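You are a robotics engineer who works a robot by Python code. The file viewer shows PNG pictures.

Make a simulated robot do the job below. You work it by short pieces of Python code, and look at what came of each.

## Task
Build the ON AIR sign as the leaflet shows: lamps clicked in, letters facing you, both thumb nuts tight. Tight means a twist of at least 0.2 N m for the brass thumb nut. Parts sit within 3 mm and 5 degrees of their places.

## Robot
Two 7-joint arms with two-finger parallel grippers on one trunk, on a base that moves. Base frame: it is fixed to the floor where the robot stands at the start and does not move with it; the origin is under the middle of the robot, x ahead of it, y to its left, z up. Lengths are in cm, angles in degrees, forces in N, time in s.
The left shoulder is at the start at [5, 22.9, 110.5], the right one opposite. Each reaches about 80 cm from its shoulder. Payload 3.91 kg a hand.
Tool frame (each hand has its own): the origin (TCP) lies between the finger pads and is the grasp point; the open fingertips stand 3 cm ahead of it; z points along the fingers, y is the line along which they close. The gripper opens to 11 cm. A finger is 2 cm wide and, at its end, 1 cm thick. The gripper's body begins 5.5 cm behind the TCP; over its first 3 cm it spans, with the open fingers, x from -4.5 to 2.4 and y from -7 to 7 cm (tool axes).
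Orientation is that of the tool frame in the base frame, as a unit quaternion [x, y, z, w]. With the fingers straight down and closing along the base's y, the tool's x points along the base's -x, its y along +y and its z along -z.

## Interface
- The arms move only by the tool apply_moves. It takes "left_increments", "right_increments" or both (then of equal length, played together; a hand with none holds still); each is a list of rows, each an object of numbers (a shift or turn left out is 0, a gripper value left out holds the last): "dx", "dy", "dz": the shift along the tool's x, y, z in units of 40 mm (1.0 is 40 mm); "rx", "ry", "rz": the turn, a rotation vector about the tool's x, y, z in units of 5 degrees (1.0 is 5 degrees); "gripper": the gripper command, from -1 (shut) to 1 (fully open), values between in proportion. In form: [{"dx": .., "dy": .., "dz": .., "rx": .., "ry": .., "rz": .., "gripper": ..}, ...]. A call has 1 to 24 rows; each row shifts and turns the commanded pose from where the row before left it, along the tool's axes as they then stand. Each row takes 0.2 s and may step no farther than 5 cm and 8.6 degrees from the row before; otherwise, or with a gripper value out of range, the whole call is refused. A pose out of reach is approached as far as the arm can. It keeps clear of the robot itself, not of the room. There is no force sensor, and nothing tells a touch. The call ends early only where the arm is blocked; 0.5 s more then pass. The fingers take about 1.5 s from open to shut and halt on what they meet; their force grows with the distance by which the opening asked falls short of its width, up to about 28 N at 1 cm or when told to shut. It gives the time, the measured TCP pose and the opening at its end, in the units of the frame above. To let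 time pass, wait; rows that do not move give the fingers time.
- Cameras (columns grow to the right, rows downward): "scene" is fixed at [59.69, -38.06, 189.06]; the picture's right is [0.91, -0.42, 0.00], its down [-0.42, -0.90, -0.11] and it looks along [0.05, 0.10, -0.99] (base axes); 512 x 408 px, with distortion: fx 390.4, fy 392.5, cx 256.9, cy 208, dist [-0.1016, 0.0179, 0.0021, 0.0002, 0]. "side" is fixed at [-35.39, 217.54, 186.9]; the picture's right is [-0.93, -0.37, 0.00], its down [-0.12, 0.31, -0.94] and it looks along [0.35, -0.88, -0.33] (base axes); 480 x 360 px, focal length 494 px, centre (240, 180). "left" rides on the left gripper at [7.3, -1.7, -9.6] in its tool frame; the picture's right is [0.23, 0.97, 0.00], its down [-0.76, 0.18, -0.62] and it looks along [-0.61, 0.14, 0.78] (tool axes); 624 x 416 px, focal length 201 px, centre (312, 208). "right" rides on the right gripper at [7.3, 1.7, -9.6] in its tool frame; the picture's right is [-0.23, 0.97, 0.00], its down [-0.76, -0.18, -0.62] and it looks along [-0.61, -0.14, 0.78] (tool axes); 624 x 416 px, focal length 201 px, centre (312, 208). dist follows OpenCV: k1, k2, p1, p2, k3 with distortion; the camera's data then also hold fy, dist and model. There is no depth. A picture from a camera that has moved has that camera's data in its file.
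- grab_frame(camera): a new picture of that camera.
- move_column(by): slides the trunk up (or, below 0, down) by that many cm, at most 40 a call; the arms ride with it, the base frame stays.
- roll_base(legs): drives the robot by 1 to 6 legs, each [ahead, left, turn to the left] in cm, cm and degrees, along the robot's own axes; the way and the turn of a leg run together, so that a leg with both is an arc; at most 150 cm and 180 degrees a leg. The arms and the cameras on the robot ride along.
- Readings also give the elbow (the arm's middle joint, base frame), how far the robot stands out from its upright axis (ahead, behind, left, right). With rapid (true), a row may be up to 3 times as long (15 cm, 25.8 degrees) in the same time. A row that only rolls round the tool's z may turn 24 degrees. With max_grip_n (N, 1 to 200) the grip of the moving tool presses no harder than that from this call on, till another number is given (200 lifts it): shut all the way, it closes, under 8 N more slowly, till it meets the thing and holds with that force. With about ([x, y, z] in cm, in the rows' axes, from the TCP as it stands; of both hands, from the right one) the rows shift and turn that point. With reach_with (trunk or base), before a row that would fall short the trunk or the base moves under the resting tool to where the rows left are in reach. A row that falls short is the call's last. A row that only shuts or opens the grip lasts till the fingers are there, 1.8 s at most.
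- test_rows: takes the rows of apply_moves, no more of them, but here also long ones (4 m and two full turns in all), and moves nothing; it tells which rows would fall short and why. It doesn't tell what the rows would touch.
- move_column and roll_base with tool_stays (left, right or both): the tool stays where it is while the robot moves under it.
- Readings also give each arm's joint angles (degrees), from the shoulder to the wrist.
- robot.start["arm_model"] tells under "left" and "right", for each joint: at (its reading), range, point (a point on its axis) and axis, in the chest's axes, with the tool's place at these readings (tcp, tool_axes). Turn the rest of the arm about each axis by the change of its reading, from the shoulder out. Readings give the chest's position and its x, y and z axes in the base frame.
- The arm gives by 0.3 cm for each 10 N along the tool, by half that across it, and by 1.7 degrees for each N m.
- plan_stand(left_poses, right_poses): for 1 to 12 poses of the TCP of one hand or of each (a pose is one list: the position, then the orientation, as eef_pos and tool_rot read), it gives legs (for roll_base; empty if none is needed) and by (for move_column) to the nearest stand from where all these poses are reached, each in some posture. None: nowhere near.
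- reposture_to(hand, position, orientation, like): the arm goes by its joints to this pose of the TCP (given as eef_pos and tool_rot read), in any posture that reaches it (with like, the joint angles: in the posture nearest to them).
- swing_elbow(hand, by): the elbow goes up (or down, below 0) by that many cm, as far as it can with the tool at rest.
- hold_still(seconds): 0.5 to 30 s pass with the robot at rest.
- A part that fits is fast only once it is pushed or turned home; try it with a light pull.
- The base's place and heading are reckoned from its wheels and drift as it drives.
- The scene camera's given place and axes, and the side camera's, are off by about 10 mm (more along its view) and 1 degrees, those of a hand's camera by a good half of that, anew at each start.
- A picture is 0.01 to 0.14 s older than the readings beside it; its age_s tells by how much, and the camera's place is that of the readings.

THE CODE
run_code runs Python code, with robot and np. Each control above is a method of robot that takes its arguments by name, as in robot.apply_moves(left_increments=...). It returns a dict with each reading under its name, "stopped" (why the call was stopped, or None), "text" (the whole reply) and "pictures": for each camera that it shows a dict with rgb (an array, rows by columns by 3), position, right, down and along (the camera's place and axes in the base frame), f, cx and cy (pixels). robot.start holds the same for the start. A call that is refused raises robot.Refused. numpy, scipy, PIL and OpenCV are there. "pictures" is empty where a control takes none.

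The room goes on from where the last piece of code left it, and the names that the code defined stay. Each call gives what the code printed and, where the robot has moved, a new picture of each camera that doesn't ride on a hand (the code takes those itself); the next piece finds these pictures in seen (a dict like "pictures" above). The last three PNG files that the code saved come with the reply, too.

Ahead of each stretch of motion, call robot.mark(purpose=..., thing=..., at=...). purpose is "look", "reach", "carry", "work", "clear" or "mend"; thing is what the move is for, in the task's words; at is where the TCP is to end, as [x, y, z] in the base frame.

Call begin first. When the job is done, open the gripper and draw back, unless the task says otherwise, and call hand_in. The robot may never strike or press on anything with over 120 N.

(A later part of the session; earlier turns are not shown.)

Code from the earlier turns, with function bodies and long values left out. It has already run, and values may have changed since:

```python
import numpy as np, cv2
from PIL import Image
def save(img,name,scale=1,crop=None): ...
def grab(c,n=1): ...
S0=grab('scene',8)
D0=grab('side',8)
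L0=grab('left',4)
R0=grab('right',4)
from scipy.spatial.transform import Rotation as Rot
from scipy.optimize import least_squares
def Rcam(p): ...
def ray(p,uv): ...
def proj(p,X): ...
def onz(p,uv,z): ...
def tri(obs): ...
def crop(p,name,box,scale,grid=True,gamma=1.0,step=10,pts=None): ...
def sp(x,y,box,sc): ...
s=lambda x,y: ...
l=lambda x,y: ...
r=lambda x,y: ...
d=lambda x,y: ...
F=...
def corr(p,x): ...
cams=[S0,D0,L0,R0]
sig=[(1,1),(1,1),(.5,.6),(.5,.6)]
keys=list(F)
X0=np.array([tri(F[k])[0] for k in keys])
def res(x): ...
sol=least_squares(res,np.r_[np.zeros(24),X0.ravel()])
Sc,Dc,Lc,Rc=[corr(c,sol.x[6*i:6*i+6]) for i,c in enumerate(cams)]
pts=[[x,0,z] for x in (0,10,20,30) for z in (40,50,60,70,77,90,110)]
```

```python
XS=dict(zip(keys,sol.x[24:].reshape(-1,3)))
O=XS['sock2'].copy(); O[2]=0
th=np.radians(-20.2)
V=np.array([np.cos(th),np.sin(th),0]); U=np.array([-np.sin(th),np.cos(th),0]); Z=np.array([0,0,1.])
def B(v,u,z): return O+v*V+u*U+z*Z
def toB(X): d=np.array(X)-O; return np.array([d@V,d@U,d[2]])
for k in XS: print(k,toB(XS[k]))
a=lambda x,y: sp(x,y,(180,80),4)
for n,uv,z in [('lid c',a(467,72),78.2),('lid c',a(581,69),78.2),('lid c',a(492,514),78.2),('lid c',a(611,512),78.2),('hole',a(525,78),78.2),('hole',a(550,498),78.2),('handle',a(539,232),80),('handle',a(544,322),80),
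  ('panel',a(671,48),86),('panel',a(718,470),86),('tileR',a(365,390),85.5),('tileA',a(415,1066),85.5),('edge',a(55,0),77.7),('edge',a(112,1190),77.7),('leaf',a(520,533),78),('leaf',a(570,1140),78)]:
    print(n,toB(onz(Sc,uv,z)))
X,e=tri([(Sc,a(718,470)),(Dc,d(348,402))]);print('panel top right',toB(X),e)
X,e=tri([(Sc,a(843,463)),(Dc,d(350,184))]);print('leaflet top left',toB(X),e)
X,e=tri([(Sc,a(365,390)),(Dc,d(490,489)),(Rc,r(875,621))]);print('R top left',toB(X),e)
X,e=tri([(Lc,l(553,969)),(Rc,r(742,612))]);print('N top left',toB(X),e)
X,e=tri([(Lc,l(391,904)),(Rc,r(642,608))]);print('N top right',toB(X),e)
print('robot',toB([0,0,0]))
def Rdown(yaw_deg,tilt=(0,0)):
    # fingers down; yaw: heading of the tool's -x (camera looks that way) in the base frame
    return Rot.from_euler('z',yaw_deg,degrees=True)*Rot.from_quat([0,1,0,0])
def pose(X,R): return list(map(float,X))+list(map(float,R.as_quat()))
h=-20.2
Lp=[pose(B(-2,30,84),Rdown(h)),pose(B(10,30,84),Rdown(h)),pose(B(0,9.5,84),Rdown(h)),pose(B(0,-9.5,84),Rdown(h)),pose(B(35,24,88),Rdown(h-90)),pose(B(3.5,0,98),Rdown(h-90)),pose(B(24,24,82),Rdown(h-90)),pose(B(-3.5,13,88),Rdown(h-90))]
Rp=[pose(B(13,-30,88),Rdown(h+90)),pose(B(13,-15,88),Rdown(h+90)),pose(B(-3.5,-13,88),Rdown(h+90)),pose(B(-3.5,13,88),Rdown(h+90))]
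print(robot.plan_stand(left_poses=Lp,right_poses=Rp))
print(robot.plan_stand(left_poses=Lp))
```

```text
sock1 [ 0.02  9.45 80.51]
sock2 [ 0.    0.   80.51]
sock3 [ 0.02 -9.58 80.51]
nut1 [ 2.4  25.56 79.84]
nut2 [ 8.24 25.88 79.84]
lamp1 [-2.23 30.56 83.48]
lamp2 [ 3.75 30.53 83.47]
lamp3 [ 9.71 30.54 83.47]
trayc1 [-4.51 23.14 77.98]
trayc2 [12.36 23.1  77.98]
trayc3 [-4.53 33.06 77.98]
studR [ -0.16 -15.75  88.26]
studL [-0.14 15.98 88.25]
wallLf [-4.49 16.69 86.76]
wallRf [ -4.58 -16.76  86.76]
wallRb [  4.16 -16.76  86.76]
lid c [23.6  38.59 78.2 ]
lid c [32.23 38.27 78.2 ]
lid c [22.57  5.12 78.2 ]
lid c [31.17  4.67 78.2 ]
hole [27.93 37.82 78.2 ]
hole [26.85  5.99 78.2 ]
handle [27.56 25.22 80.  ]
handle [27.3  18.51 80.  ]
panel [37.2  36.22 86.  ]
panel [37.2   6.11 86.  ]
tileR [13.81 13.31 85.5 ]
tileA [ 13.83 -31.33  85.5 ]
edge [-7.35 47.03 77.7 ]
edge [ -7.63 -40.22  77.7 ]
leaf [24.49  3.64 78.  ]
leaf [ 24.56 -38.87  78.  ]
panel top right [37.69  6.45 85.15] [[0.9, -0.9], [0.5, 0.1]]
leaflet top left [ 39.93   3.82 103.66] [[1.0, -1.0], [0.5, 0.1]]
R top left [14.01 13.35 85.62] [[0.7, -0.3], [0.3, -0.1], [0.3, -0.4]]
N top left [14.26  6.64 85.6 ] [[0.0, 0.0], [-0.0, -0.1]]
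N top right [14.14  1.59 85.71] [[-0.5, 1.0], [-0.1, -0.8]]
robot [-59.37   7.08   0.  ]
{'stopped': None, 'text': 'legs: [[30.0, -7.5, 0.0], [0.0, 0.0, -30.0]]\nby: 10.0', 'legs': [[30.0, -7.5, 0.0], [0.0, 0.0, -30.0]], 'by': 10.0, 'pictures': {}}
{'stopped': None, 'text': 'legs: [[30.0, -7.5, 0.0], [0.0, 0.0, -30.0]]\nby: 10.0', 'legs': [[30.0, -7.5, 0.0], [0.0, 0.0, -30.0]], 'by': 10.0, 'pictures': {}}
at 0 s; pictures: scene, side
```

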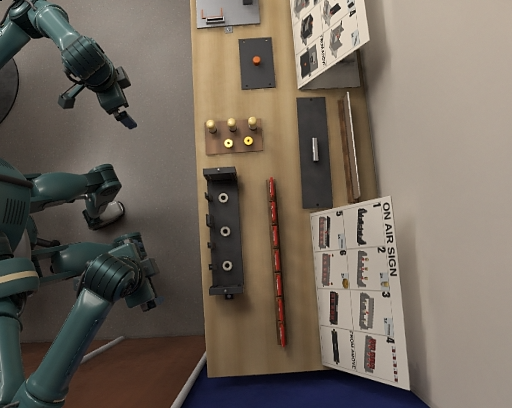

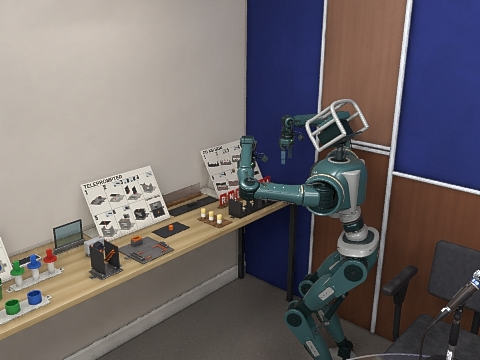

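```python
AM=robot.start['arm_model']
def rotm(ax,a):
    x,y,z=ax; c=np.cos(a); s_=np.sin(a); C=1-c
    return np.array([[c+x*x*C,x*y*C-z*s_,x*z*C+y*s_],[y*x*C+z*s_,c+y*y*C,y*z*C-x*s_],[z*x*C-y*s_,z*y*C+x*s_,c+z*z*C]])
MM={h_:dict(at=np.array(m['at']),rng=np.array(m['range']),pt=np.array(m['point']),ax=np.array(m['axis'])/np.linalg.norm(m['axis'],axis=1)[:,None],tcp=np.array(m['tcp']),T=np.array(m['tool_axes']).T) for h_,m in AM.items()}
def fk(hand,q,full=False):
    m=MM[hand]; R=np.eye(3); t=np.zeros(3); pts=[];axs=[]
    for i in range(7):
        pts.append(R@m['pt'][i]+t); axs.append(R@m['ax'][i])
        Ri=rotm(m['ax'][i],np.radians(q[i]-m['at'][i])); t=t+R@(m['pt'][i]-Ri@m['pt'][i]); R=R@Ri
    X=R@m['tcp']+t
    return (X,R@m['T'],np.array(pts),np.array(axs)) if full else (X,R@m['T'])
def ik(hand,X,Rm,q0,it=60,null=True):
    m=MM[hand]; q=np.array(q0,float); mid=m['rng'].mean(1); half=(m['rng'][:,1]-m['rng'][:,0])/2
    for k in range(it):
        x,R,pts,axs=fk(hand,q,True)
        e=np.r_[(X-x)/20,Rot.from_matrix(Rm@R.T).as_rotvec()]
        J=np.vstack([np.cross(axs,x-pts).T/20,axs.T])
        Ji=J.T@np.linalg.inv(J@J.T+1e-3*np.eye(6))
        dq=Ji@e
        if null and k<it-8:
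            g=-((q-mid)/half)**5*0.5
            dq+=(np.eye(7)-Ji@J)@g
        n=np.abs(dq).max()
        if n>0.4: dq*=0.4/n
        q=np.clip(q+np.degrees(dq),m['rng'][:,0],m['rng'][:,1])
    x,R=fk(hand,q)
    err=np.linalg.norm(X-x)+20*np.linalg.norm(Rot.from_matrix(Rm@R.T).as_rotvec())
    marg=np.minimum(q-m['rng'][:,0],m['rng'][:,1]-q)
    return q,err,marg
def evalstand(v,u,dh,cz,tasks,verbose=True):
    C=B(v,u,cz); Rc_=Rot.from_euler('z',h+dh,degrees=True).as_matrix(); out=[]
    for name,hand,b,yaw in tasks:
        X=Rc_.T@(B(*b)-C); Rm=Rc_.T@Rdown(h+yaw).as_matrix()
        best=None
        for q7 in (-100,0,100):
            q0=[30,70,-20,90,-60,80,q7] if hand=='left' else [-0,90,20,90,-60,80,q7]
            q0=[60,60,-40,90,-60,90,q7] if hand=='left' else [30,80,30,90,-50,85,q7]
            q,e,mg=ik(hand,X,Rm,q0)
            sc=mg.min()-100*max(e-0.05,0)
            if best is None or sc>best[0]: best=(sc,q,e,mg)
        out.append(best[0])
        if verbose: print(name,hand,yaw,np.round(best[1]),round(best[2],2),round(best[3].min()))
    return out
tasks=[('lamp1','left',(-2,30.5,85),0),('lamp3','left',(9.7,30.5,85),0),('s1','left',(0,9.5,85),0),('s3','left',(0,-9.5,85),0),
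('panel','left',(37.3,21.5,87),-90),('panel','left',(37.3,21.5,97),-90),('panel in','left',(3.5,0,99),-90),('panel in','left',(3.5,0,87),-90),('panel','left',(37.3,21.5,87),90),('panel in','left',(3.5,0,99),90),
('lid','left',(27.4,22,82),-90),('R','left',(14,11,87),-90),('Rin','left',(-3.5,-12,87),-90),('O','left',(14,-15.5,87),-90),('A','left',(14,-29,87),-90),('Oin','left',(-3.5,12,87),-90),('nutR','left',(0,-16,91),0),('nutL','left',(0,16,91),0),
('A','right',(14,-29,87),90),('Rin','right',(-3.5,-12,87),90),('Oin','right',(-3.5,12,87),90),('R','right',(14,11,87),90),('nut','right',(2.4,25.6,82),45)]
evalstand(-28,3,-10,112,tasks)
print()
evalstand(-29,-5,-15,112,tasks);
```

```text
lamp1 left 0 [   6.  105.  -38.  144. -110.   61. -111.] 6.3 0
lamp3 left 0 [  56.   82.  -71.  128. -103.   81. -124.] 0.0 16
s1 left 0 [  84.   38. -104.  138. -106.   82.  -69.] 0.0 6
s3 left 0 [  89.    0. -104.  106.  -95.   77.  -64.] 0.0 23
panel left -90 [ 86.  32. -94.  51. -89.  83. 119.] 0.0 32
panel left -90 [ 98.  32. -99.  52. -82.  90. 119.] 0.0 25
panel in left -90 [ 103.   22.  -90.  120.  -77.   88. -162.] 0.0 10
panel in left -90 [  95.   19. -106.  120.  -94.   75. -160.] 0.0 12
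panel left 90 [ 86.  32. -94.  51. -89.  83. -61.] 0.0 32
panel in left 90 [112.  21. -98. 120. -73.  80.  16.] 0.0 24
lid left -90 [ 76.  48. -90.  84. -98.  79. 137.] 0.0 35
R left -90 [ 80.  44. -89. 115. -99.  87. 171.] 0.0 1
Rin left -90 [  92.   -7. -102.  105.  -91.   77. -149.] 0.0 16
O left -90 [  89.   -7. -101.   69.  -87.   80.  172.] 1.42 0
A left -90 [ 83. -23. -92.  35. -95.  86. 167.] 12.63 0
Oin left -90 [  94.   40. -112.  144. -104.   77. -152.] 3.28 0
nutR left 0 [ 97. -10. -99.  93. -84.  79. -68.] 0.0 13
nutL left 0 [ 92.  56. -98. 144. -95.  86. -79.] 2.91 0
A right 90 [ 85.  51. -94. 100. -95.  83. 130.] 0.0 32
Rin right 90 [ 101.   33. -115.  138.  -98.   70. -172.] 1.4 0
Oin right 90 [  92.  -14. -102.  104.  -92.   78. -162.] 0.0 9
R right 90 [  87.  -13.  -98.   71.  -90.   82. -172.] 8.47 0
nut right 45 [  71.  -23.  -97.   62. -106.   86. -137.] 16.58 0

lamp1 left 0 [  16.  126.  -65.  143. -102.   36. -133.] 0.0 1
lamp3 left 0 [  15.  108.  -44.  123.  -90.   58. -141.] 0.0 21
s1 left 0 [  69.   68.  -92.  144. -112.   86.  -84.] 3.32 0
s3 left 0 [  88.   21. -105.  124. -100.   78.  -60.] 0.0 20
panel left -90 [ 84.  47. -92.  54. -90.  83. 112.] 0.0 32
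panel left -90 [ 98.  48. -98.  55. -84.  92. 112.] 0.0 23
panel in left -90 [ 102.   45.  -88.  134.  -77.   91. -165.] 0.0 7
panel in left -90 [  94.   43. -108.  134.  -99.   77. -163.] 0.0 9
panel left 90 [ 84.  47. -92.  54. -90.  83. -68.] 0.0 32
panel in left 90 [111.  44. -98. 134. -74.  85.  13.] 0.0 10
lid left -90 [ 71.  64. -84.  86. -97.  79. 127.] 0.0 36
R left -90 [  73.   66.  -82.  122. -100.   87.  161.] 0.0 11
Rin left -90 [  95.   12. -107.  124.  -94.   74. -142.] 0.0 20
O left -90 [  90.   15. -101.   92.  -90.   79. -172.] 2.28 0
A left -90 [ 87. -11. -99.  57. -88.  82. 172.] 0.47 0
Oin left -90 [  15.   69.  -34.  144. -114.  102.  172.] 9.21 0
nutR left 0 [  99.    9. -102.  114.  -86.   77.  -62.] 0.0 30
nutL left 0 [  40.   90.  -46.  144.  -96.   87. -102.] 7.94 0
A right 90 [ 88.  32. -98.  94. -92.  81. 138.] 0.0 34
Rin right 90 [  98.   11. -108.  125.  -94.   72. -172.] 0.12 0
Oin right 90 [  84.  -23.  -98.   83.  -95.   85. -171.] 9.1 0
R right 90 [  84.  -23.  -96.   44.  -92.   84. -172.] 28.36 0
nut right 45 [  65.  -23.  -96.   47. -111.   89. -141.] 39.16 0
at 0 s; pictures: none, as the robot has not moved
```

```python
for uv in [a(740,20),a(795,440)]: print('back edge',toB(onz(Sc,uv,77.7)))
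crop(S0,'a.png',(290,60,420,230),6,gamma=0.8)
tasks=[('lamp1','left',(-2,30.5,85),0),('s1','left',(0,9.5,85),0),('s1','left',(0,9.5,94),0),('s3','left',(0,-9.5,85),0),
('panel','left',(37.3,21.5,87),90),('panel in','left',(3.5,0,99),90),
('R','left',(14,11,87),90),('Rin','left',(-3.5,-12.7,87),90),('Nin','left',(-3.5,6.5,94),90),('nutR','left',(0,-16,91),0),('nutL','left',(0,16,91),0),
('A','right',(14,-29,87),-90),('Iin','right',(-3.5,-7,94),-90),('Oin','right',(-3.5,12.5,87),-90)]
import time
t0=time.time()
for st in [(-29,3,-5,120),(-30,0,-10,120),(-31,2,-15,120),(-28,2,0,120),(-31,5,-15,118),(-33,3,-20,118),(-30,3,-10,124)]:
    print(st,np.round(evalstand(*st,tasks,False)))
print(time.time()-t0)
```

```text
back edge [44.99 41.72 77.7 ]
back edge [45.34  9.06 77.7 ]
(-29, 3, -5, 120) [ 7. 19. 11. 19. 11. 29. 38. 12. 10.  8.  7. 39.  9. 14.]
(-30, 0, -10, 120) [ 8. 13.  5. 30. 27. 22. 36. 22.  3. 19.  3. 39. 18.  5.]
(-31, 2, -15, 120) [ 6. 13.  5. 32. 34. 22. 35. 24.  4. 21.  2. 39. 21.  5.]
(-28, 2, 0, 120) [  9.  20.  12.  16. -86.  30.  39.   9.  10.   5.   8.  39.   5.  16.]
(-31, 5, -15, 118) [ 2. 14.  8. 27. 36. 27. 36. 19.  7. 16.  2. 38. 18.  9.]
(-33, 3, -20, 118) [ 4. 11.  5. 37. 36. 22. 34. 29.  3. 26.  1. 38. 28.  2.]
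(-30, 3, -10, 124) [12. 21. 11. 24.  4. 27. 41. 17. 10. 13.  8. 42. 17. 11.]
12.356922149658203
at 0 s; pictures: a.png
```

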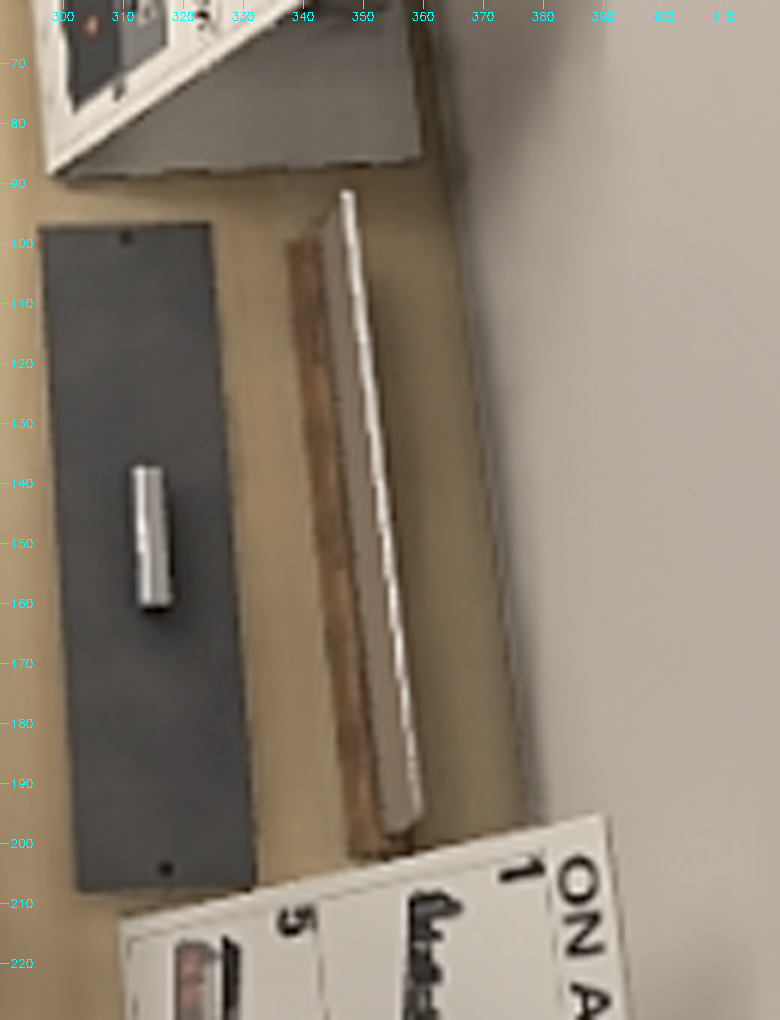

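```python
for uv in [(60,342),(130,339),(200,335)]: print('floor/wall',toB(onz(Sc,uv,0)))
for uv in [(246,100),(246,20),(246,160),(240,265)]:
    o,dd=ray(Dc,uv); 
    for vv in (46,48):
        t=(vv-(o-O)@V)/(dd@V); print(uv,vv,toB(o+t*dd))
for uv in [(250,0),(247,60),(247,100)]: print('R cam floor',toB(onz(Rc,uv,0)))
print('bench leg',toB(onz(Dc,(289,300),0)))
Image.fromarray(np.vstack([cv2.resize(D0['rgb'],None,fx=2.5,fy=2.5,interpolation=cv2.INTER_CUBIC)])).save('a.png')
```

```text
floor/wall [-91.43 -42.81   0.  ]
floor/wall [-56.04 -42.84   0.  ]
floor/wall [-21.96 -42.75  -0.  ]
(246, 100) 46 [ 46.   -43.79 127.33]
(246, 100) 48 [ 48.   -46.06 126.78]
(246, 20) 46 [ 46.   -42.4  177.29]
(246, 20) 48 [ 48.   -44.66 177.2 ]
(246, 160) 46 [ 46.   -44.94  85.9 ]
(246, 160) 48 [ 48.   -47.23  84.95]
(240, 265) 46 [ 46.   -40.53   6.28]
(240, 265) 48 [ 48.   -42.77   4.59]
R cam floor [-33.85 -38.65   0.  ]
R cam floor [-13.33 -41.81   0.  ]
R cam floor [  4.06 -43.45   0.  ]
bench leg [ -2.05 -36.61   0.  ]
at 0 s; pictures: a.png
```

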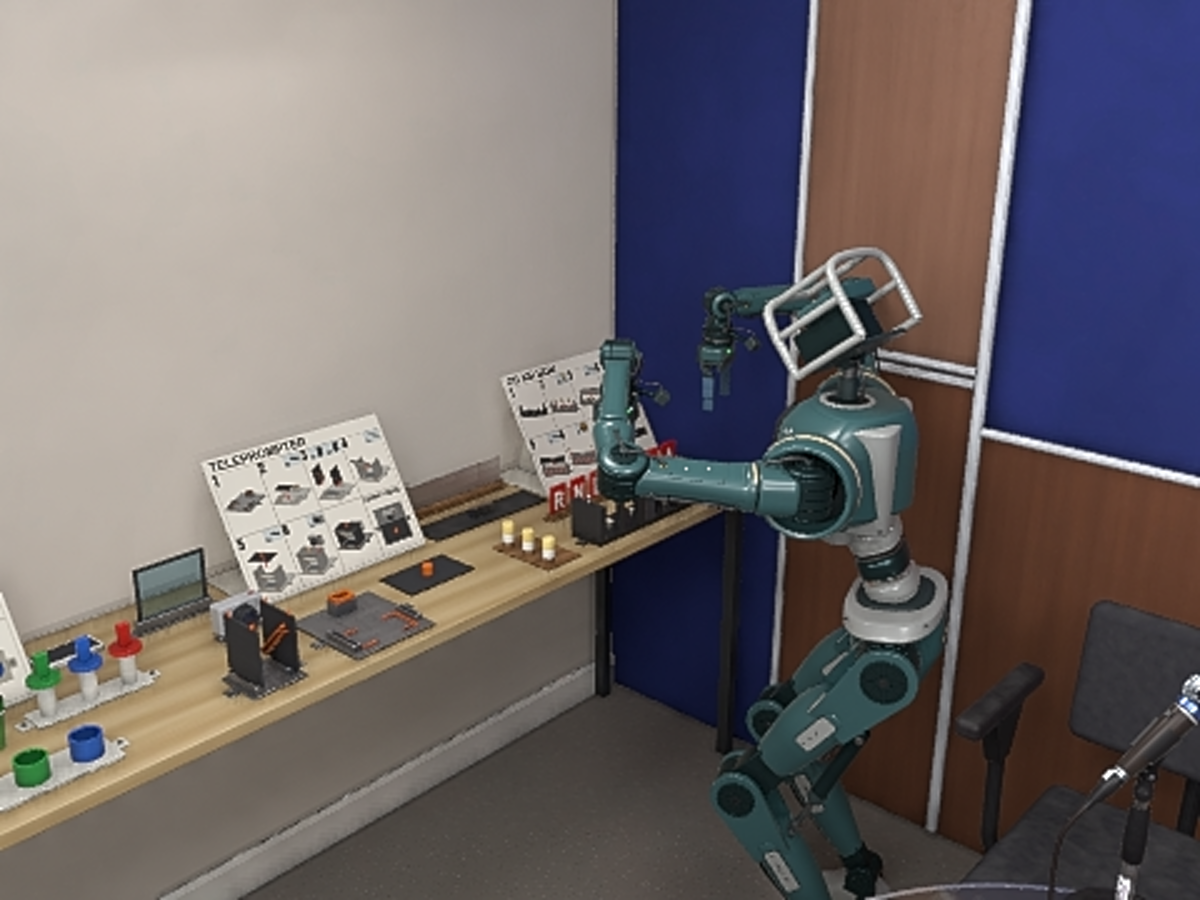

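```python
def evalstand2(v,u,dh,cz,tasks,hand='right'):
    C=B(v,u,cz); Rc_=Rot.from_euler('z',h+dh,degrees=True).as_matrix()
    for name,b,yaw in tasks:
        X=Rc_.T@(B(*b)-C); Rm=Rc_.T@Rdown(h+yaw).as_matrix(); best=None
        for q0 in ([60,60,-60,90,-90,85,-100],[80,40,-90,90,-90,85,0],[10,100,-20,110,-80,70,-100]):
            q,e,mg=ik(hand,X,Rm,q0,it=40); sc=mg.min()-100*max(e-0.05,0)
            if best is None or sc>best[0]: best=(sc,q,e,mg)
        el=fk(hand,best[1],True)[2][3]
        print(name,yaw,np.round(best[1]),round(best[2],2),round(best[3].min()),'elbow',np.round(toB(C+Rc_@el)))
T1=[('lamp1',(-2,30.5,85),0),('lamp3',(9.7,30.5,85),0),('s1',(0,9.5,85),0),('s1',(0,9.5,92),0),('s3',(0,-9.5,85),0),('s1',(0,9.5,92),-90),('lamp1',(-2,30.5,85),-90),
('panel',(37.3,21.5,87),-90),('panel in',(3.5,0,99),-90),('panel in',(3.5,0,87),-90)]
T2=[('R',(14,11,87),-90),('A',(14,-29,87),-90),('Rin',(-3.5,-12.7,87),-90),('Nin',(-3.5,6.5,94),-90),('Oin',(-3.5,12.5,94),-90),('lid',(27.4,22,82),-90),('nut',(8,26,82),0),('nutR',(0,-16,91),0),('nutL',(0,16,91),0)]
evalstand2(-31.6,27,20.2,120,T1); print()
evalstand2(-39,25,20.2,118,T2)
# leaflet from the left camera, rectified
def rect(p,P0,ex,ey,w,hh,res):
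    gx,gy=np.meshgrid(np.arange(int(w/res))*res,np.arange(int(hh/res))*res)
    X=P0+gx[...,None]*ex+gy[...,None]*ey
    uv=proj(p,X.reshape(-1,3)).reshape(gx.shape+(2,)).astype(np.float32)
    return cv2.remap(p['rgb'],uv[...,0],uv[...,1],cv2.INTER_CUBIC)
LT=B(39.9,3.8,103.7); LB=B(24.5,3.8,78); ey=(LB-LT)/np.linalg.norm(LB-LT)
Image.fromarray(rect(Lc,LT,-U,ey,43,30,0.035)).save('a.png')
```

```text
lamp1 0 [  72.   29. -106.  122. -117.   79.  -61.] 0.0 22 elbow [ 11.   4. 111.]
lamp3 0 [  74.   34. -100.  105. -109.   75.  -85.] 0.0 39 elbow [ 11.   2. 112.]
s1 0 [  41.   78.  -81.  139. -127.   73.  -93.] 0.0 5 elbow [ -3. -19. 114.]
s1 0 [  29.   82.  -54.  144. -114.   83.  -96.] 2.93 0 elbow [ -5. -20. 115.]
s3 0 [  11.  112.  -71.  129. -113.   32. -125.] 0.0 15 elbow [-10. -21. 130.]
s1 -90 [  27.   81.  -51.  144. -114.   84.   -6.] 2.92 0 elbow [ -5. -20. 115.]
lamp1 -90 [  72.   29. -106.  122. -117.   79.   29.] 0.0 22 elbow [ 10.   4. 111.]
panel -90 [ 76.  22. -88.  32. -94.  77. -59.] 0.0 30 elbow [ 11.   8. 113.]
panel in -90 [ 48. 110. -60. 142. -90.  73. -34.] 0.0 2 elbow [-14. -23. 127.]
panel in -90 [  35.   98.  -73.  134. -114.   59.  -25.] 0.0 10 elbow [ -9. -22. 122.]

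R -90 [  73.   60.  -89.   99. -101.   77.  -30.] 0.0 38 elbow [ -2. -13. 113.]
A -90 [ 49.  89. -73.  62. -79.  68. -98.] 0.0 47 elbow [-13. -23. 117.]
Rin -90 [ 33. 114. -77. 126. -97.  45. -53.] 0.0 18 elbow [-22. -24. 127.]
Nin -90 [  64.   85.  -76.  142. -101.   84.  -12.] 0.0 2 elbow [-12. -22. 116.]
Oin -90 [  78.   70.  -90.  140. -101.   86.    0.] 0.0 4 elbow [ -5. -17. 115.]
lid -90 [ 73.  22. -89.  39. -96.  74. -52.] 0.0 37 elbow [  3.   6. 109.]
nut 0 [  73.   37.  -98.   96. -107.   74.  -97.] 0.0 41 elbow [  3.  -2. 110.]
nutR 0 [  45.  115.  -77.  118.  -87.   57. -156.] 0.0 16 elbow [-24. -25. 126.]
nutL 0 [  78.   61.  -94.  130. -104.   83.  -90.] 0.0 14 elbow [ -2. -14. 114.]
at 0 s; pictures: a.png
```

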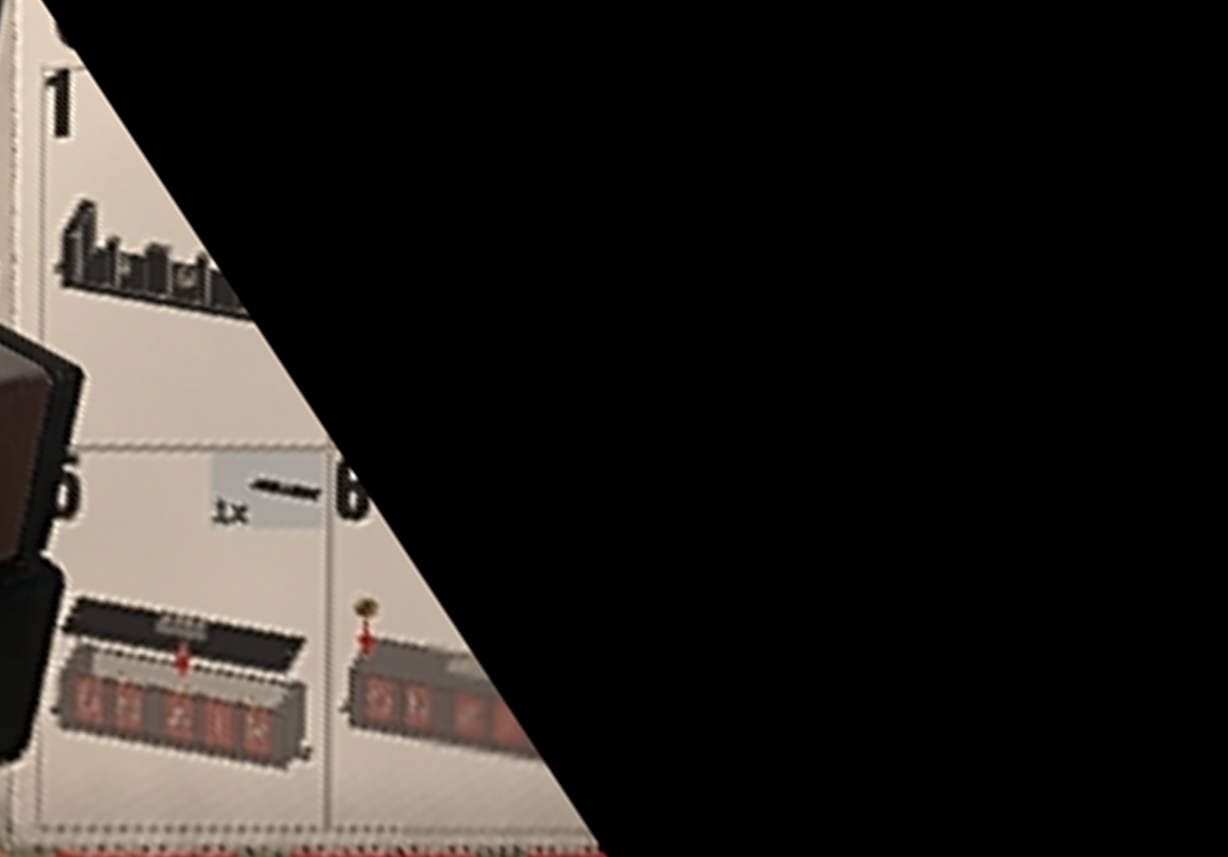

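```python
LOG=[]
def upd(r):
    global ST
    ST=r; LOG.append({k:v for k,v in r.items() if k not in('pictures',)})
    return r
def mpose(hand='right'):
    return np.array(ST[hand+'_eef_pos'],float),Rot.from_quat(ST[hand+'_tool_rot'])
robot.mark(purpose='reach',thing='lamp',at=[float(v) for v in B(-2.2,30.5,85)])
r_=upd(robot.roll_base(legs=[[24.2,9.9,0]])); print(r_['text'])
if r_['stopped'] is None:
    r_=upd(robot.move_column(by=12)); print(r_['text'])
R1=grab('right',4); L1=grab('left',4)
save(R1['rgb'],'a.png',2); save(L1['rgb'],'b.png',2)
print(ST['right_eef_pos'],ST['right_tool_rot'],R1['position'],R1['along'])
```

```text
clock: 2.1
left_eef_pos: [68.76, 17.77, 107.16]
left_tool_rot: [0.002, 1.0, 0.0, -0.001]
left_width: 11.01
left_joint angles: [93.5, 22.1, -65.9, 92.1, -85.3, 115.1, -108.3]
left_elbow: [58.43, 42.95, 113.09]
right_eef_pos: [60.71, -21.04, 109.69]
right_tool_rot: [0.001, 1.0, 0.0, 0.0]
right_width: 10.99
right_joint angles: [-15.6, 124.5, 33.3, 112.2, -54.3, 89.4, -143.2]
right_elbow: [35.47, -37.8, 127.5]
trunk travel left (down, up): [-32.5, 17.8]
robot x, y, heading: [24.17, 9.83, 0.1]
stands out: [49.2, 29.5, 39.8, 55.3]
chest position: [23.99, 10.21, 110.55]
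chest axes: [[1.0, -0.0006, -0.0004], [0.0006, 1.0, -0.0001], [0.0004, 0.0001, 1.0]]
clock: 4.2
left_eef_pos: [68.79, 18.03, 118.96]
left_tool_rot: [0.002, 1.0, 0.0, -0.001]
left_width: 11.01
left_joint angles: [93.6, 22.1, -66.0, 92.0, -85.2, 115.1, -108.4]
left_elbow: [58.18, 43.12, 125.26]
right_eef_pos: [60.55, -21.02, 121.61]
right_tool_rot: [0.001, 1.0, 0.0, 0.0]
right_width: 10.99
right_joint angles: [-15.5, 124.6, 33.0, 112.2, -54.2, 89.2, -143.2]
right_elbow: [35.37, -37.6, 139.65]
trunk travel left (down, up): [-44.5, 5.8]
robot x, y, heading: [23.8, 9.97, -0.3]
stands out: [49.2, 29.5, 39.8, 55.3]
chest position: [24.07, 10.21, 122.36]
chest axes: [[1.0, -0.0006, -0.0002], [0.0006, 1.0, 0.0001], [0.0002, -0.0001, 1.0]]
[60.55, -21.02, 121.61] [0.001, 1.0, 0.0, 0.0] [ 53.52 -19.47 131.16] [ 0.61 -0.14 -0.78]
at 4 s; pictures: scene, side, a.png, b.png
```

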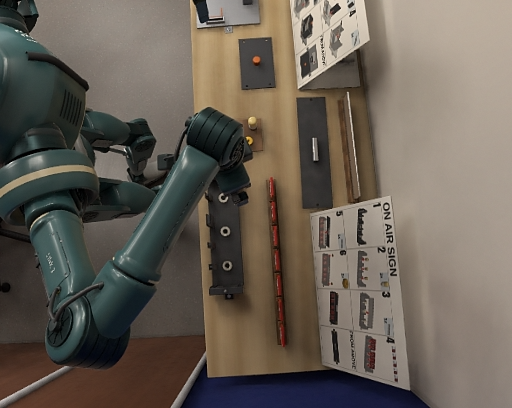

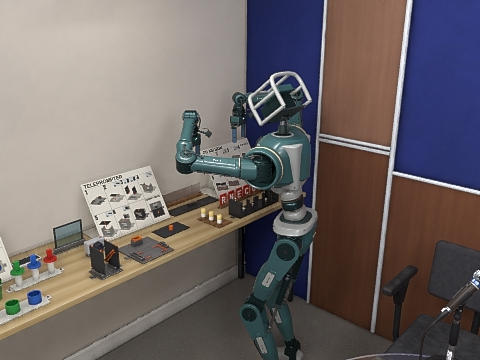

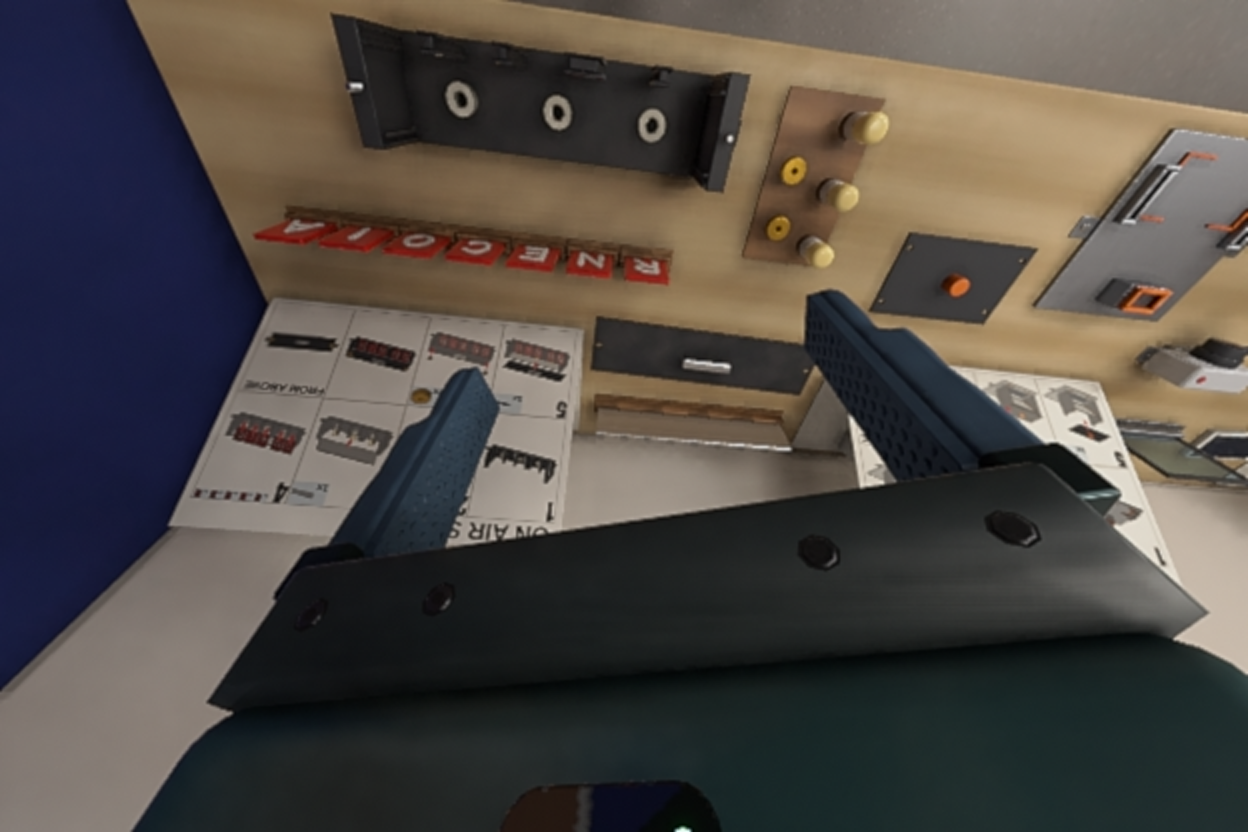

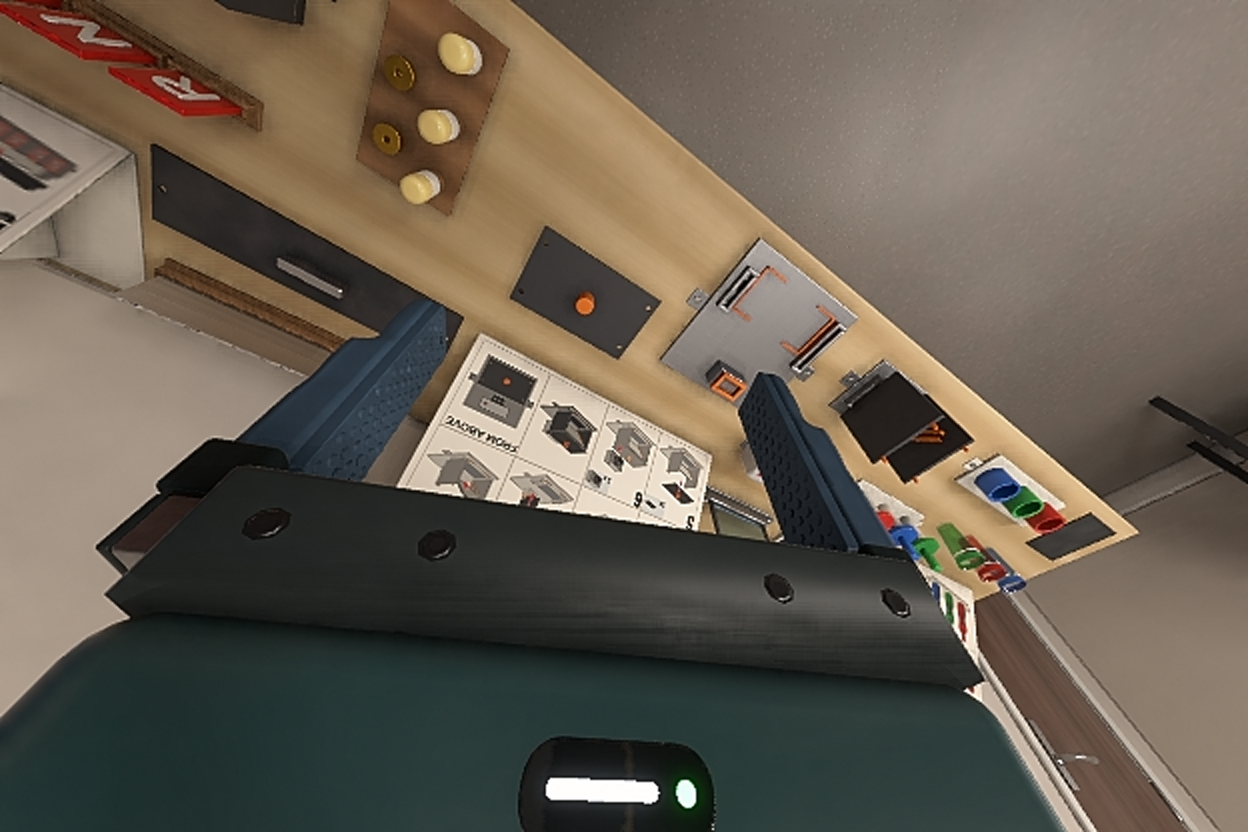

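```python
np.set_printoptions(precision=3,suppress=True,linewidth=160)
def camtool(p,X,R):
    return R.inv().apply(np.array(p['position'])-X), (R.as_matrix().T@Rcam(p).T).T
for nm,p,st,hand in [('R0',R0,robot.start,'right'),('R1',R1,ST,'right'),('L0',L0,robot.start,'left'),('L1',L1,ST,'left')]:
    X=np.array(st[hand+'_eef_pos']);R=Rot.from_quat(st[hand+'_tool_rot'])
    c,ax=camtool(p,X,R)
    x,Rm=fk(hand,st[hand+'_joint angles']); C=np.array(st['chest axes']).T
    print(nm,'cam in tool',c,'fk-eef',C@x+np.array(st['chest position'])-X,'cam-chest',np.array(p['position'])-np.array(st['chest position']))
    print(np.round(ax,4).tolist())
g=robot.grab_frame(camera='right'); print({k:v for k,v in g.items() if k!='pictures'}); print({k:v for k,v in g['pictures']['right'].items() if k!='rgb'})
a1=robot.grab_frame(camera='right')['pictures']['right']['rgb'].astype(float);a2=robot.grab_frame(camera='right')['pictures']['right']['rgb'].astype(float)
print((a1-a2).std())
print(robot.test_rows(right_increments=[{'dz':1.0}])['text'])
```

```text
R0 cam in tool [ 7.303  1.595 -9.69 ] fk-eef [-0.032  0.022  0.156] cam-chest [ 29.32 -29.58   8.71]
[[-0.2267, 0.974, -0.0002], [-0.7622, -0.1776, -0.6225], [-0.6063, -0.1409, 0.7827]]
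R1 cam in tool [ 7.033  1.536 -9.55 ] fk-eef [ 0.1    0.029 -0.145] cam-chest [ 29.45 -29.68   8.8 ]
[[-0.2273, 0.9739, -0.0004], [-0.7612, -0.1779, -0.6236], [-0.6075, -0.1415, 0.7817]]
L0 cam in tool [ 7.383 -1.72  -9.6  ] fk-eef [ 0.002 -0.043  0.028] cam-chest [37.27  6.09  6.11]
[[0.2313, 0.9729, 0.0013], [-0.7618, 0.1819, -0.6217], [-0.6051, 0.1428, 0.7833]]
L1 cam in tool [ 7.372 -1.789 -9.665] fk-eef [-0.041 -0.096 -0.049] cam-chest [37.36  6.06  6.28]
[[0.2294, 0.9733, 0.0013], [-0.7607, 0.1801, -0.6236], [-0.6072, 0.142, 0.7818]]
{'stopped': None, 'text': 'taken', 'taken': ''}
{'position': array([ 53.52, -19.47, 131.16]), 'right': array([0.229, 0.973, 0.   ]), 'down': array([ 0.761, -0.179,  0.624]), 'along': array([ 0.607, -0.143, -0.782]), 'f': 200.6, 'cx': 312.0, 'cy': 208.0, 'age_s': 0.025}
3.7311569958190955
every row is in reach
at 4 s; pictures: scene, side
```

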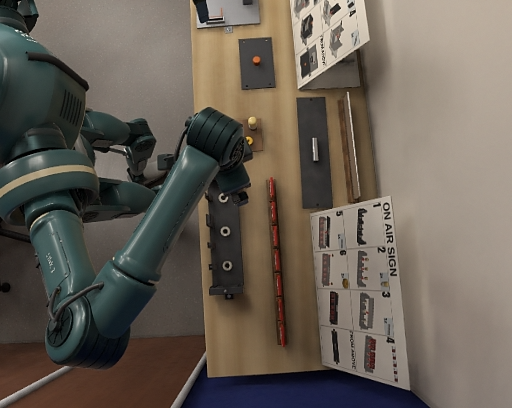

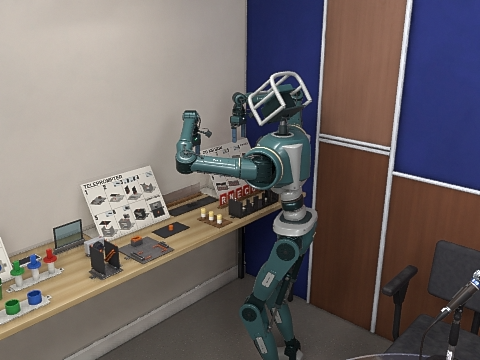

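```python
from scipy.spatial.transform import Slerp
CAM_T=np.array([7.3,1.7,-9.6])
def best_pose(p=None):
    X,R=mpose('right'); return X,R
CMD=[np.array([60.72,-21.08,121.6]),Rot.from_quat([0.001,1,0,0]),1.0]
def gcmd(w): return float(np.clip(w/5.5-1,-1,1))
def plan(wps,v=3.5,wv=7.0,rnd=4.0,grip=None,gspan=(0,1),nmin=2,start=None):
    """smooth rows through waypoints [(X,R)], corners rounded by rnd cm; v cm and wv deg per row at most"""
    X0,R0_=(CMD[0],CMD[1]) if start is None else start
    Ps=[X0]+[np.array(w[0],float) for w in wps]; Rs=[R0_]
    for w in wps: Rs.append(w[1] if w[1] is not None else Rs[-1])
    rv=[np.zeros(3)]
    for i in range(1,len(Rs)):
        e=(Rs[i]*R0_.inv()).as_rotvec()
        rv.append(e)
    k=v/np.radians(wv)
    Q=[np.r_[p,k*e] for p,e in zip(Ps,rv)]
    pts=[Q[0]]
    for i in range(1,len(Q)-1):
        a_,b_,c_=Q[i-1],Q[i],Q[i+1]; la=np.linalg.norm(b_-a_); lc=np.linalg.norm(c_-b_)
        ri=rnd[i-1] if isinstance(rnd,(list,tuple)) else rnd
        p0=b_+(a_-b_)/la*min(ri,la*(0.5 if i>1 else 0.9)); p2=b_+(c_-b_)/lc*min(ri,lc*(0.5 if i<len(Q)-2 else 0.9))
        for t in np.linspace(0,1,15): pts.append((1-t)**2*p0+2*t*(1-t)*b_+t*t*p2)
    pts.append(Q[-1]); pts=np.array(pts)
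    sl=np.r_[0,np.cumsum(np.linalg.norm(np.diff(pts,axis=0),axis=1)+1e-12)]; L=sl[-1]
    n=max(nmin,int(np.ceil(L/v))+2) if L>1e-6 else nmin
    while True:
        wts=np.ones(n)
        if n>=5: wts[0]=0.4; wts[1]=0.8; wts[-1]=0.3; wts[-2]=0.7
        elif n>=3: wts[0]=0.6; wts[-1]=0.5
        if L*wts.max()/wts.sum()<=v*1.001: break
        n+=1
    ss=np.cumsum(wts)/wts.sum()*L
    rows=[]; Xp,Rp=X0,R0_; poses=[]
    for j,s_ in enumerate(ss):
        q=np.array([np.interp(s_,sl,pts[:,c]) for c in range(6)])
        X=q[:3]; R=Rot.from_rotvec(q[3:]/k)*R0_
        dd=Rp.inv().apply(X-Xp)/4; e=np.degrees((Rp.inv()*R).as_rotvec())/5
        row=dict(dx=float(dd[0]),dy=float(dd[1]),dz=float(dd[2]),rx=float(e[0]),ry=float(e[1]),rz=float(e[2]))
        if grip is not None:
            f_=np.clip(((j+1)/n-gspan[0])/max(gspan[1]-gspan[0],1e-6),0,1)
            row['gripper']=float(CMD[2]+(grip-CMD[2])*f_)
        rows.append(row); poses.append((X,R)); Xp,Rp=X,R
    return rows,poses
def report(tag=''):
    X,R=mpose(); e=np.degrees((R*CMD[1].inv()).as_rotvec())
    print(tag,'t',ST['clock'],'stop',ST['stopped'],'| at',np.round(toB(X),2),'meas-cmd',np.round(toB(X)-toB(CMD[0]),2),'rot',np.round([e@V,e@U,e[2]],2),'w',ST['right_width'],'| q',ST['right_joint angles'],'elbow',np.round(toB(ST['right_elbow'])),'chest z',ST['chest position'][2])
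def run(rows,poses,test=True,**kw):
    for i in range(0,len(rows),24):
        rr=rows[i:i+24]
        if test:
            t=robot.test_rows(right_increments=rr)['text']
            if 'every row is in reach' not in t:
                print('NOT MOVED:',t); return False
        r_=upd(robot.apply_moves(right_increments=rr,**kw))
        CMD[0],CMD[1]=poses[i+len(rr)-1]
        for row in rr:
            if 'gripper' in row: CMD[2]=row['gripper']
        if r_['stopped'] is not None:
            print('STOPPED',r_['text']); report(); return False
    report(); return True
def go(wps,kw={},test=True,**k):
    rows,poses=plan(wps,**k); return run(rows,poses,test=test,**kw)
PIC={}
def snap(name,n=6,cam='right'):
    p=grab(cam,n); p['st']={k:v for k,v in ST.items() if k!='pictures'}; p['cmd']=(CMD[0].copy(),CMD[1],CMD[2]); p['name']=name
    PIC[name]=p; return p
def RY(yaw): return Rdown(np.degrees(th)+yaw)
snap('p1')
robot.mark(purpose='reach',thing='lamp',at=[float(v) for v in B(-2.2,30.5,85)])
go([(B(0,21,103),RY(0))],grip=gcmd(7.5))
print(ST['text'])
p=snap('p2'); crop(p,'a.png',(0,0,624,416),2,gamma=0.7,step=50)
```

```text
t 6.7 stop None | at [ -0.25  20.97 103.09] meas-cmd [-0.25 -0.03  0.09] rot [0.11 0.02 0.28] w 7.52 | q [-50.3, 141.8, 43.2, 125.0, -73.2, 58.1, -90.8] elbow [ -2.  -5. 137.] chest z 122.39
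clock: 6.7
left_eef_pos: [68.81, 17.9, 119.04]
left_tool_rot: [0.002, 1.0, 0.0, 0.0]
left_width: 11.01
left_joint angles: [93.7, 22.1, -66.0, 92.0, -85.2, 115.2, -108.4]
left_elbow: [58.18, 43.12, 125.26]
right_eef_pos: [60.28, -7.38, 103.09]
right_tool_rot: [0.173, 0.985, 0.001, 0.0]
right_width: 7.52
right_joint angles: [-50.3, 141.8, 43.2, 125.0, -73.2, 58.1, -90.8]
right_elbow: [49.5, -31.08, 137.13]
right joints allow a turn about the tool's z of: [260.0, -80.0]
trunk travel left (down, up): [-44.5, 5.8]
robot x, y, heading: [23.79, 9.97, -0.3]
stands out: [49.2, 29.5, 39.8, 48.2]
chest position: [24.04, 10.21, 122.39]
chest axes: [[1.0, -0.0006, 0.0], [0.0006, 1.0, 0.0001], [0.0, -0.0001, 1.0]]
at 7 s; pictures: scene, side, a.png
```

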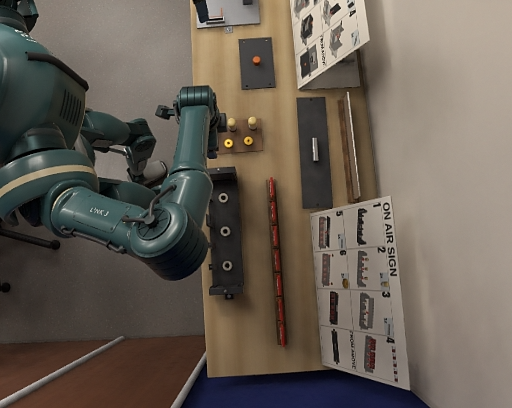

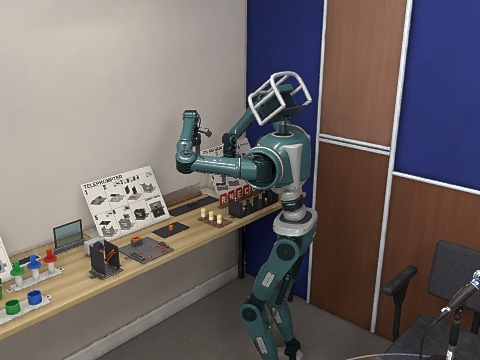

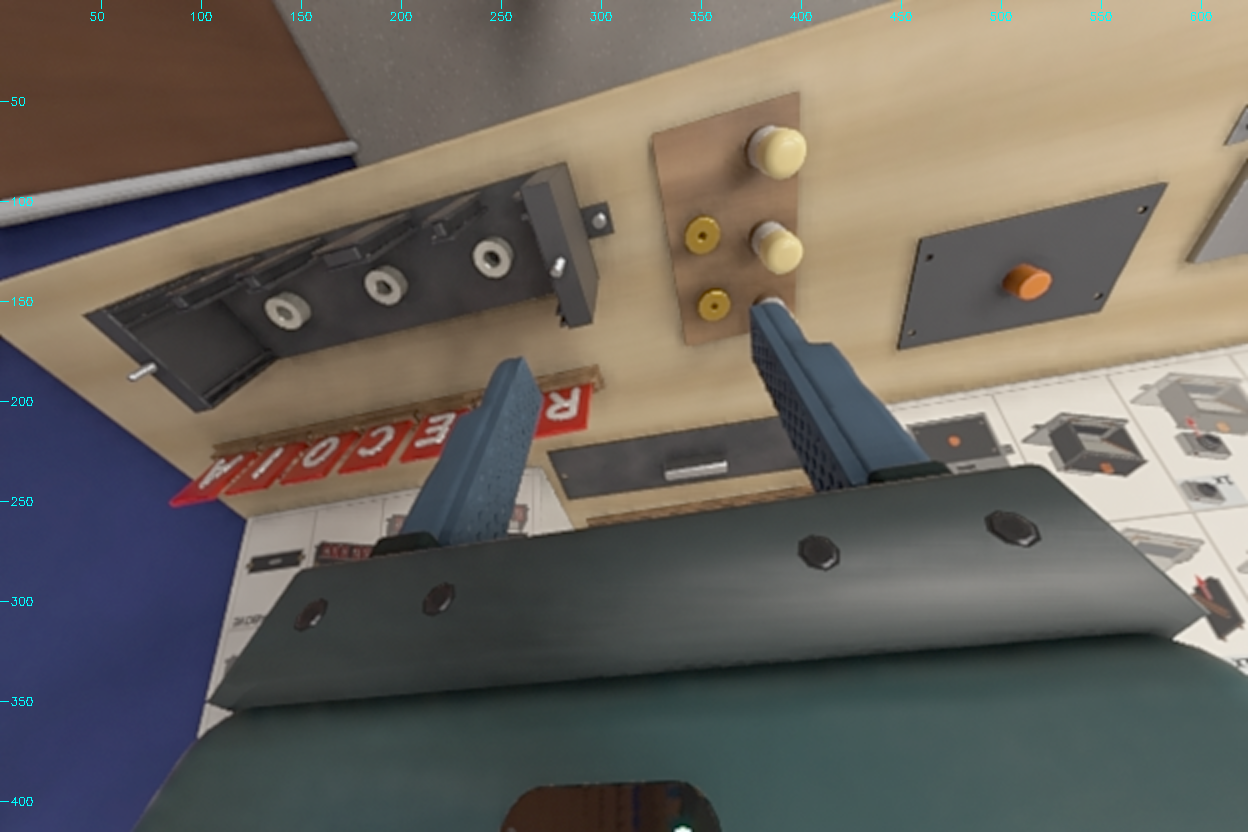

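```python
def test(wps,**k):
    X,R=CMD[0],CMD[1]; rows=[]
    for Xn,Rn in wps:
        dd=R.inv().apply(Xn-X)/4; e=np.degrees((R.inv()*Rn).as_rotvec())/5
        rows.append(dict(dx=float(dd[0]),dy=float(dd[1]),dz=float(dd[2]),rx=float(e[0]),ry=float(e[1]),rz=float(e[2]))); X,R=Xn,Rn
    print(robot.test_rows(right_increments=rows)['text'])
test([(B(-2.2,30.5,91),RY(0)),(B(-2.2,30.5,84),RY(0)),(B(-2.2,30.5,96),RY(0)),(B(0,-9.5,96),RY(0)),(B(0,-9.5,84),RY(0)),(B(0,-9.5,93),RY(0)),(B(9.7,30.5,93),RY(0)),(B(9.7,30.5,84),RY(0)),(B(9.7,30.5,96),RY(0)),(B(0,9.5,96),RY(0)),(B(0,9.5,84),RY(0))])
p=PIC['p2']
crop(p,'a.png',(30,60,330,240),5,gamma=0.5,step=20)
crop(PIC['p1'],'b.png',(150,0,460,150),5,gamma=0.55,step=20)
```

```text
right hand would fall short: row 1, 2, 3, 4 (row 1: joint 1, 2 at its end (1 is at the shoulder); short by 8.9 cm and 0.0 degrees; another posture of the arm reaches the last pose; with reach_with the robot looks for a place from which the rows are in reach)
at 7 s; pictures: scene, side, a.png, b.png
```

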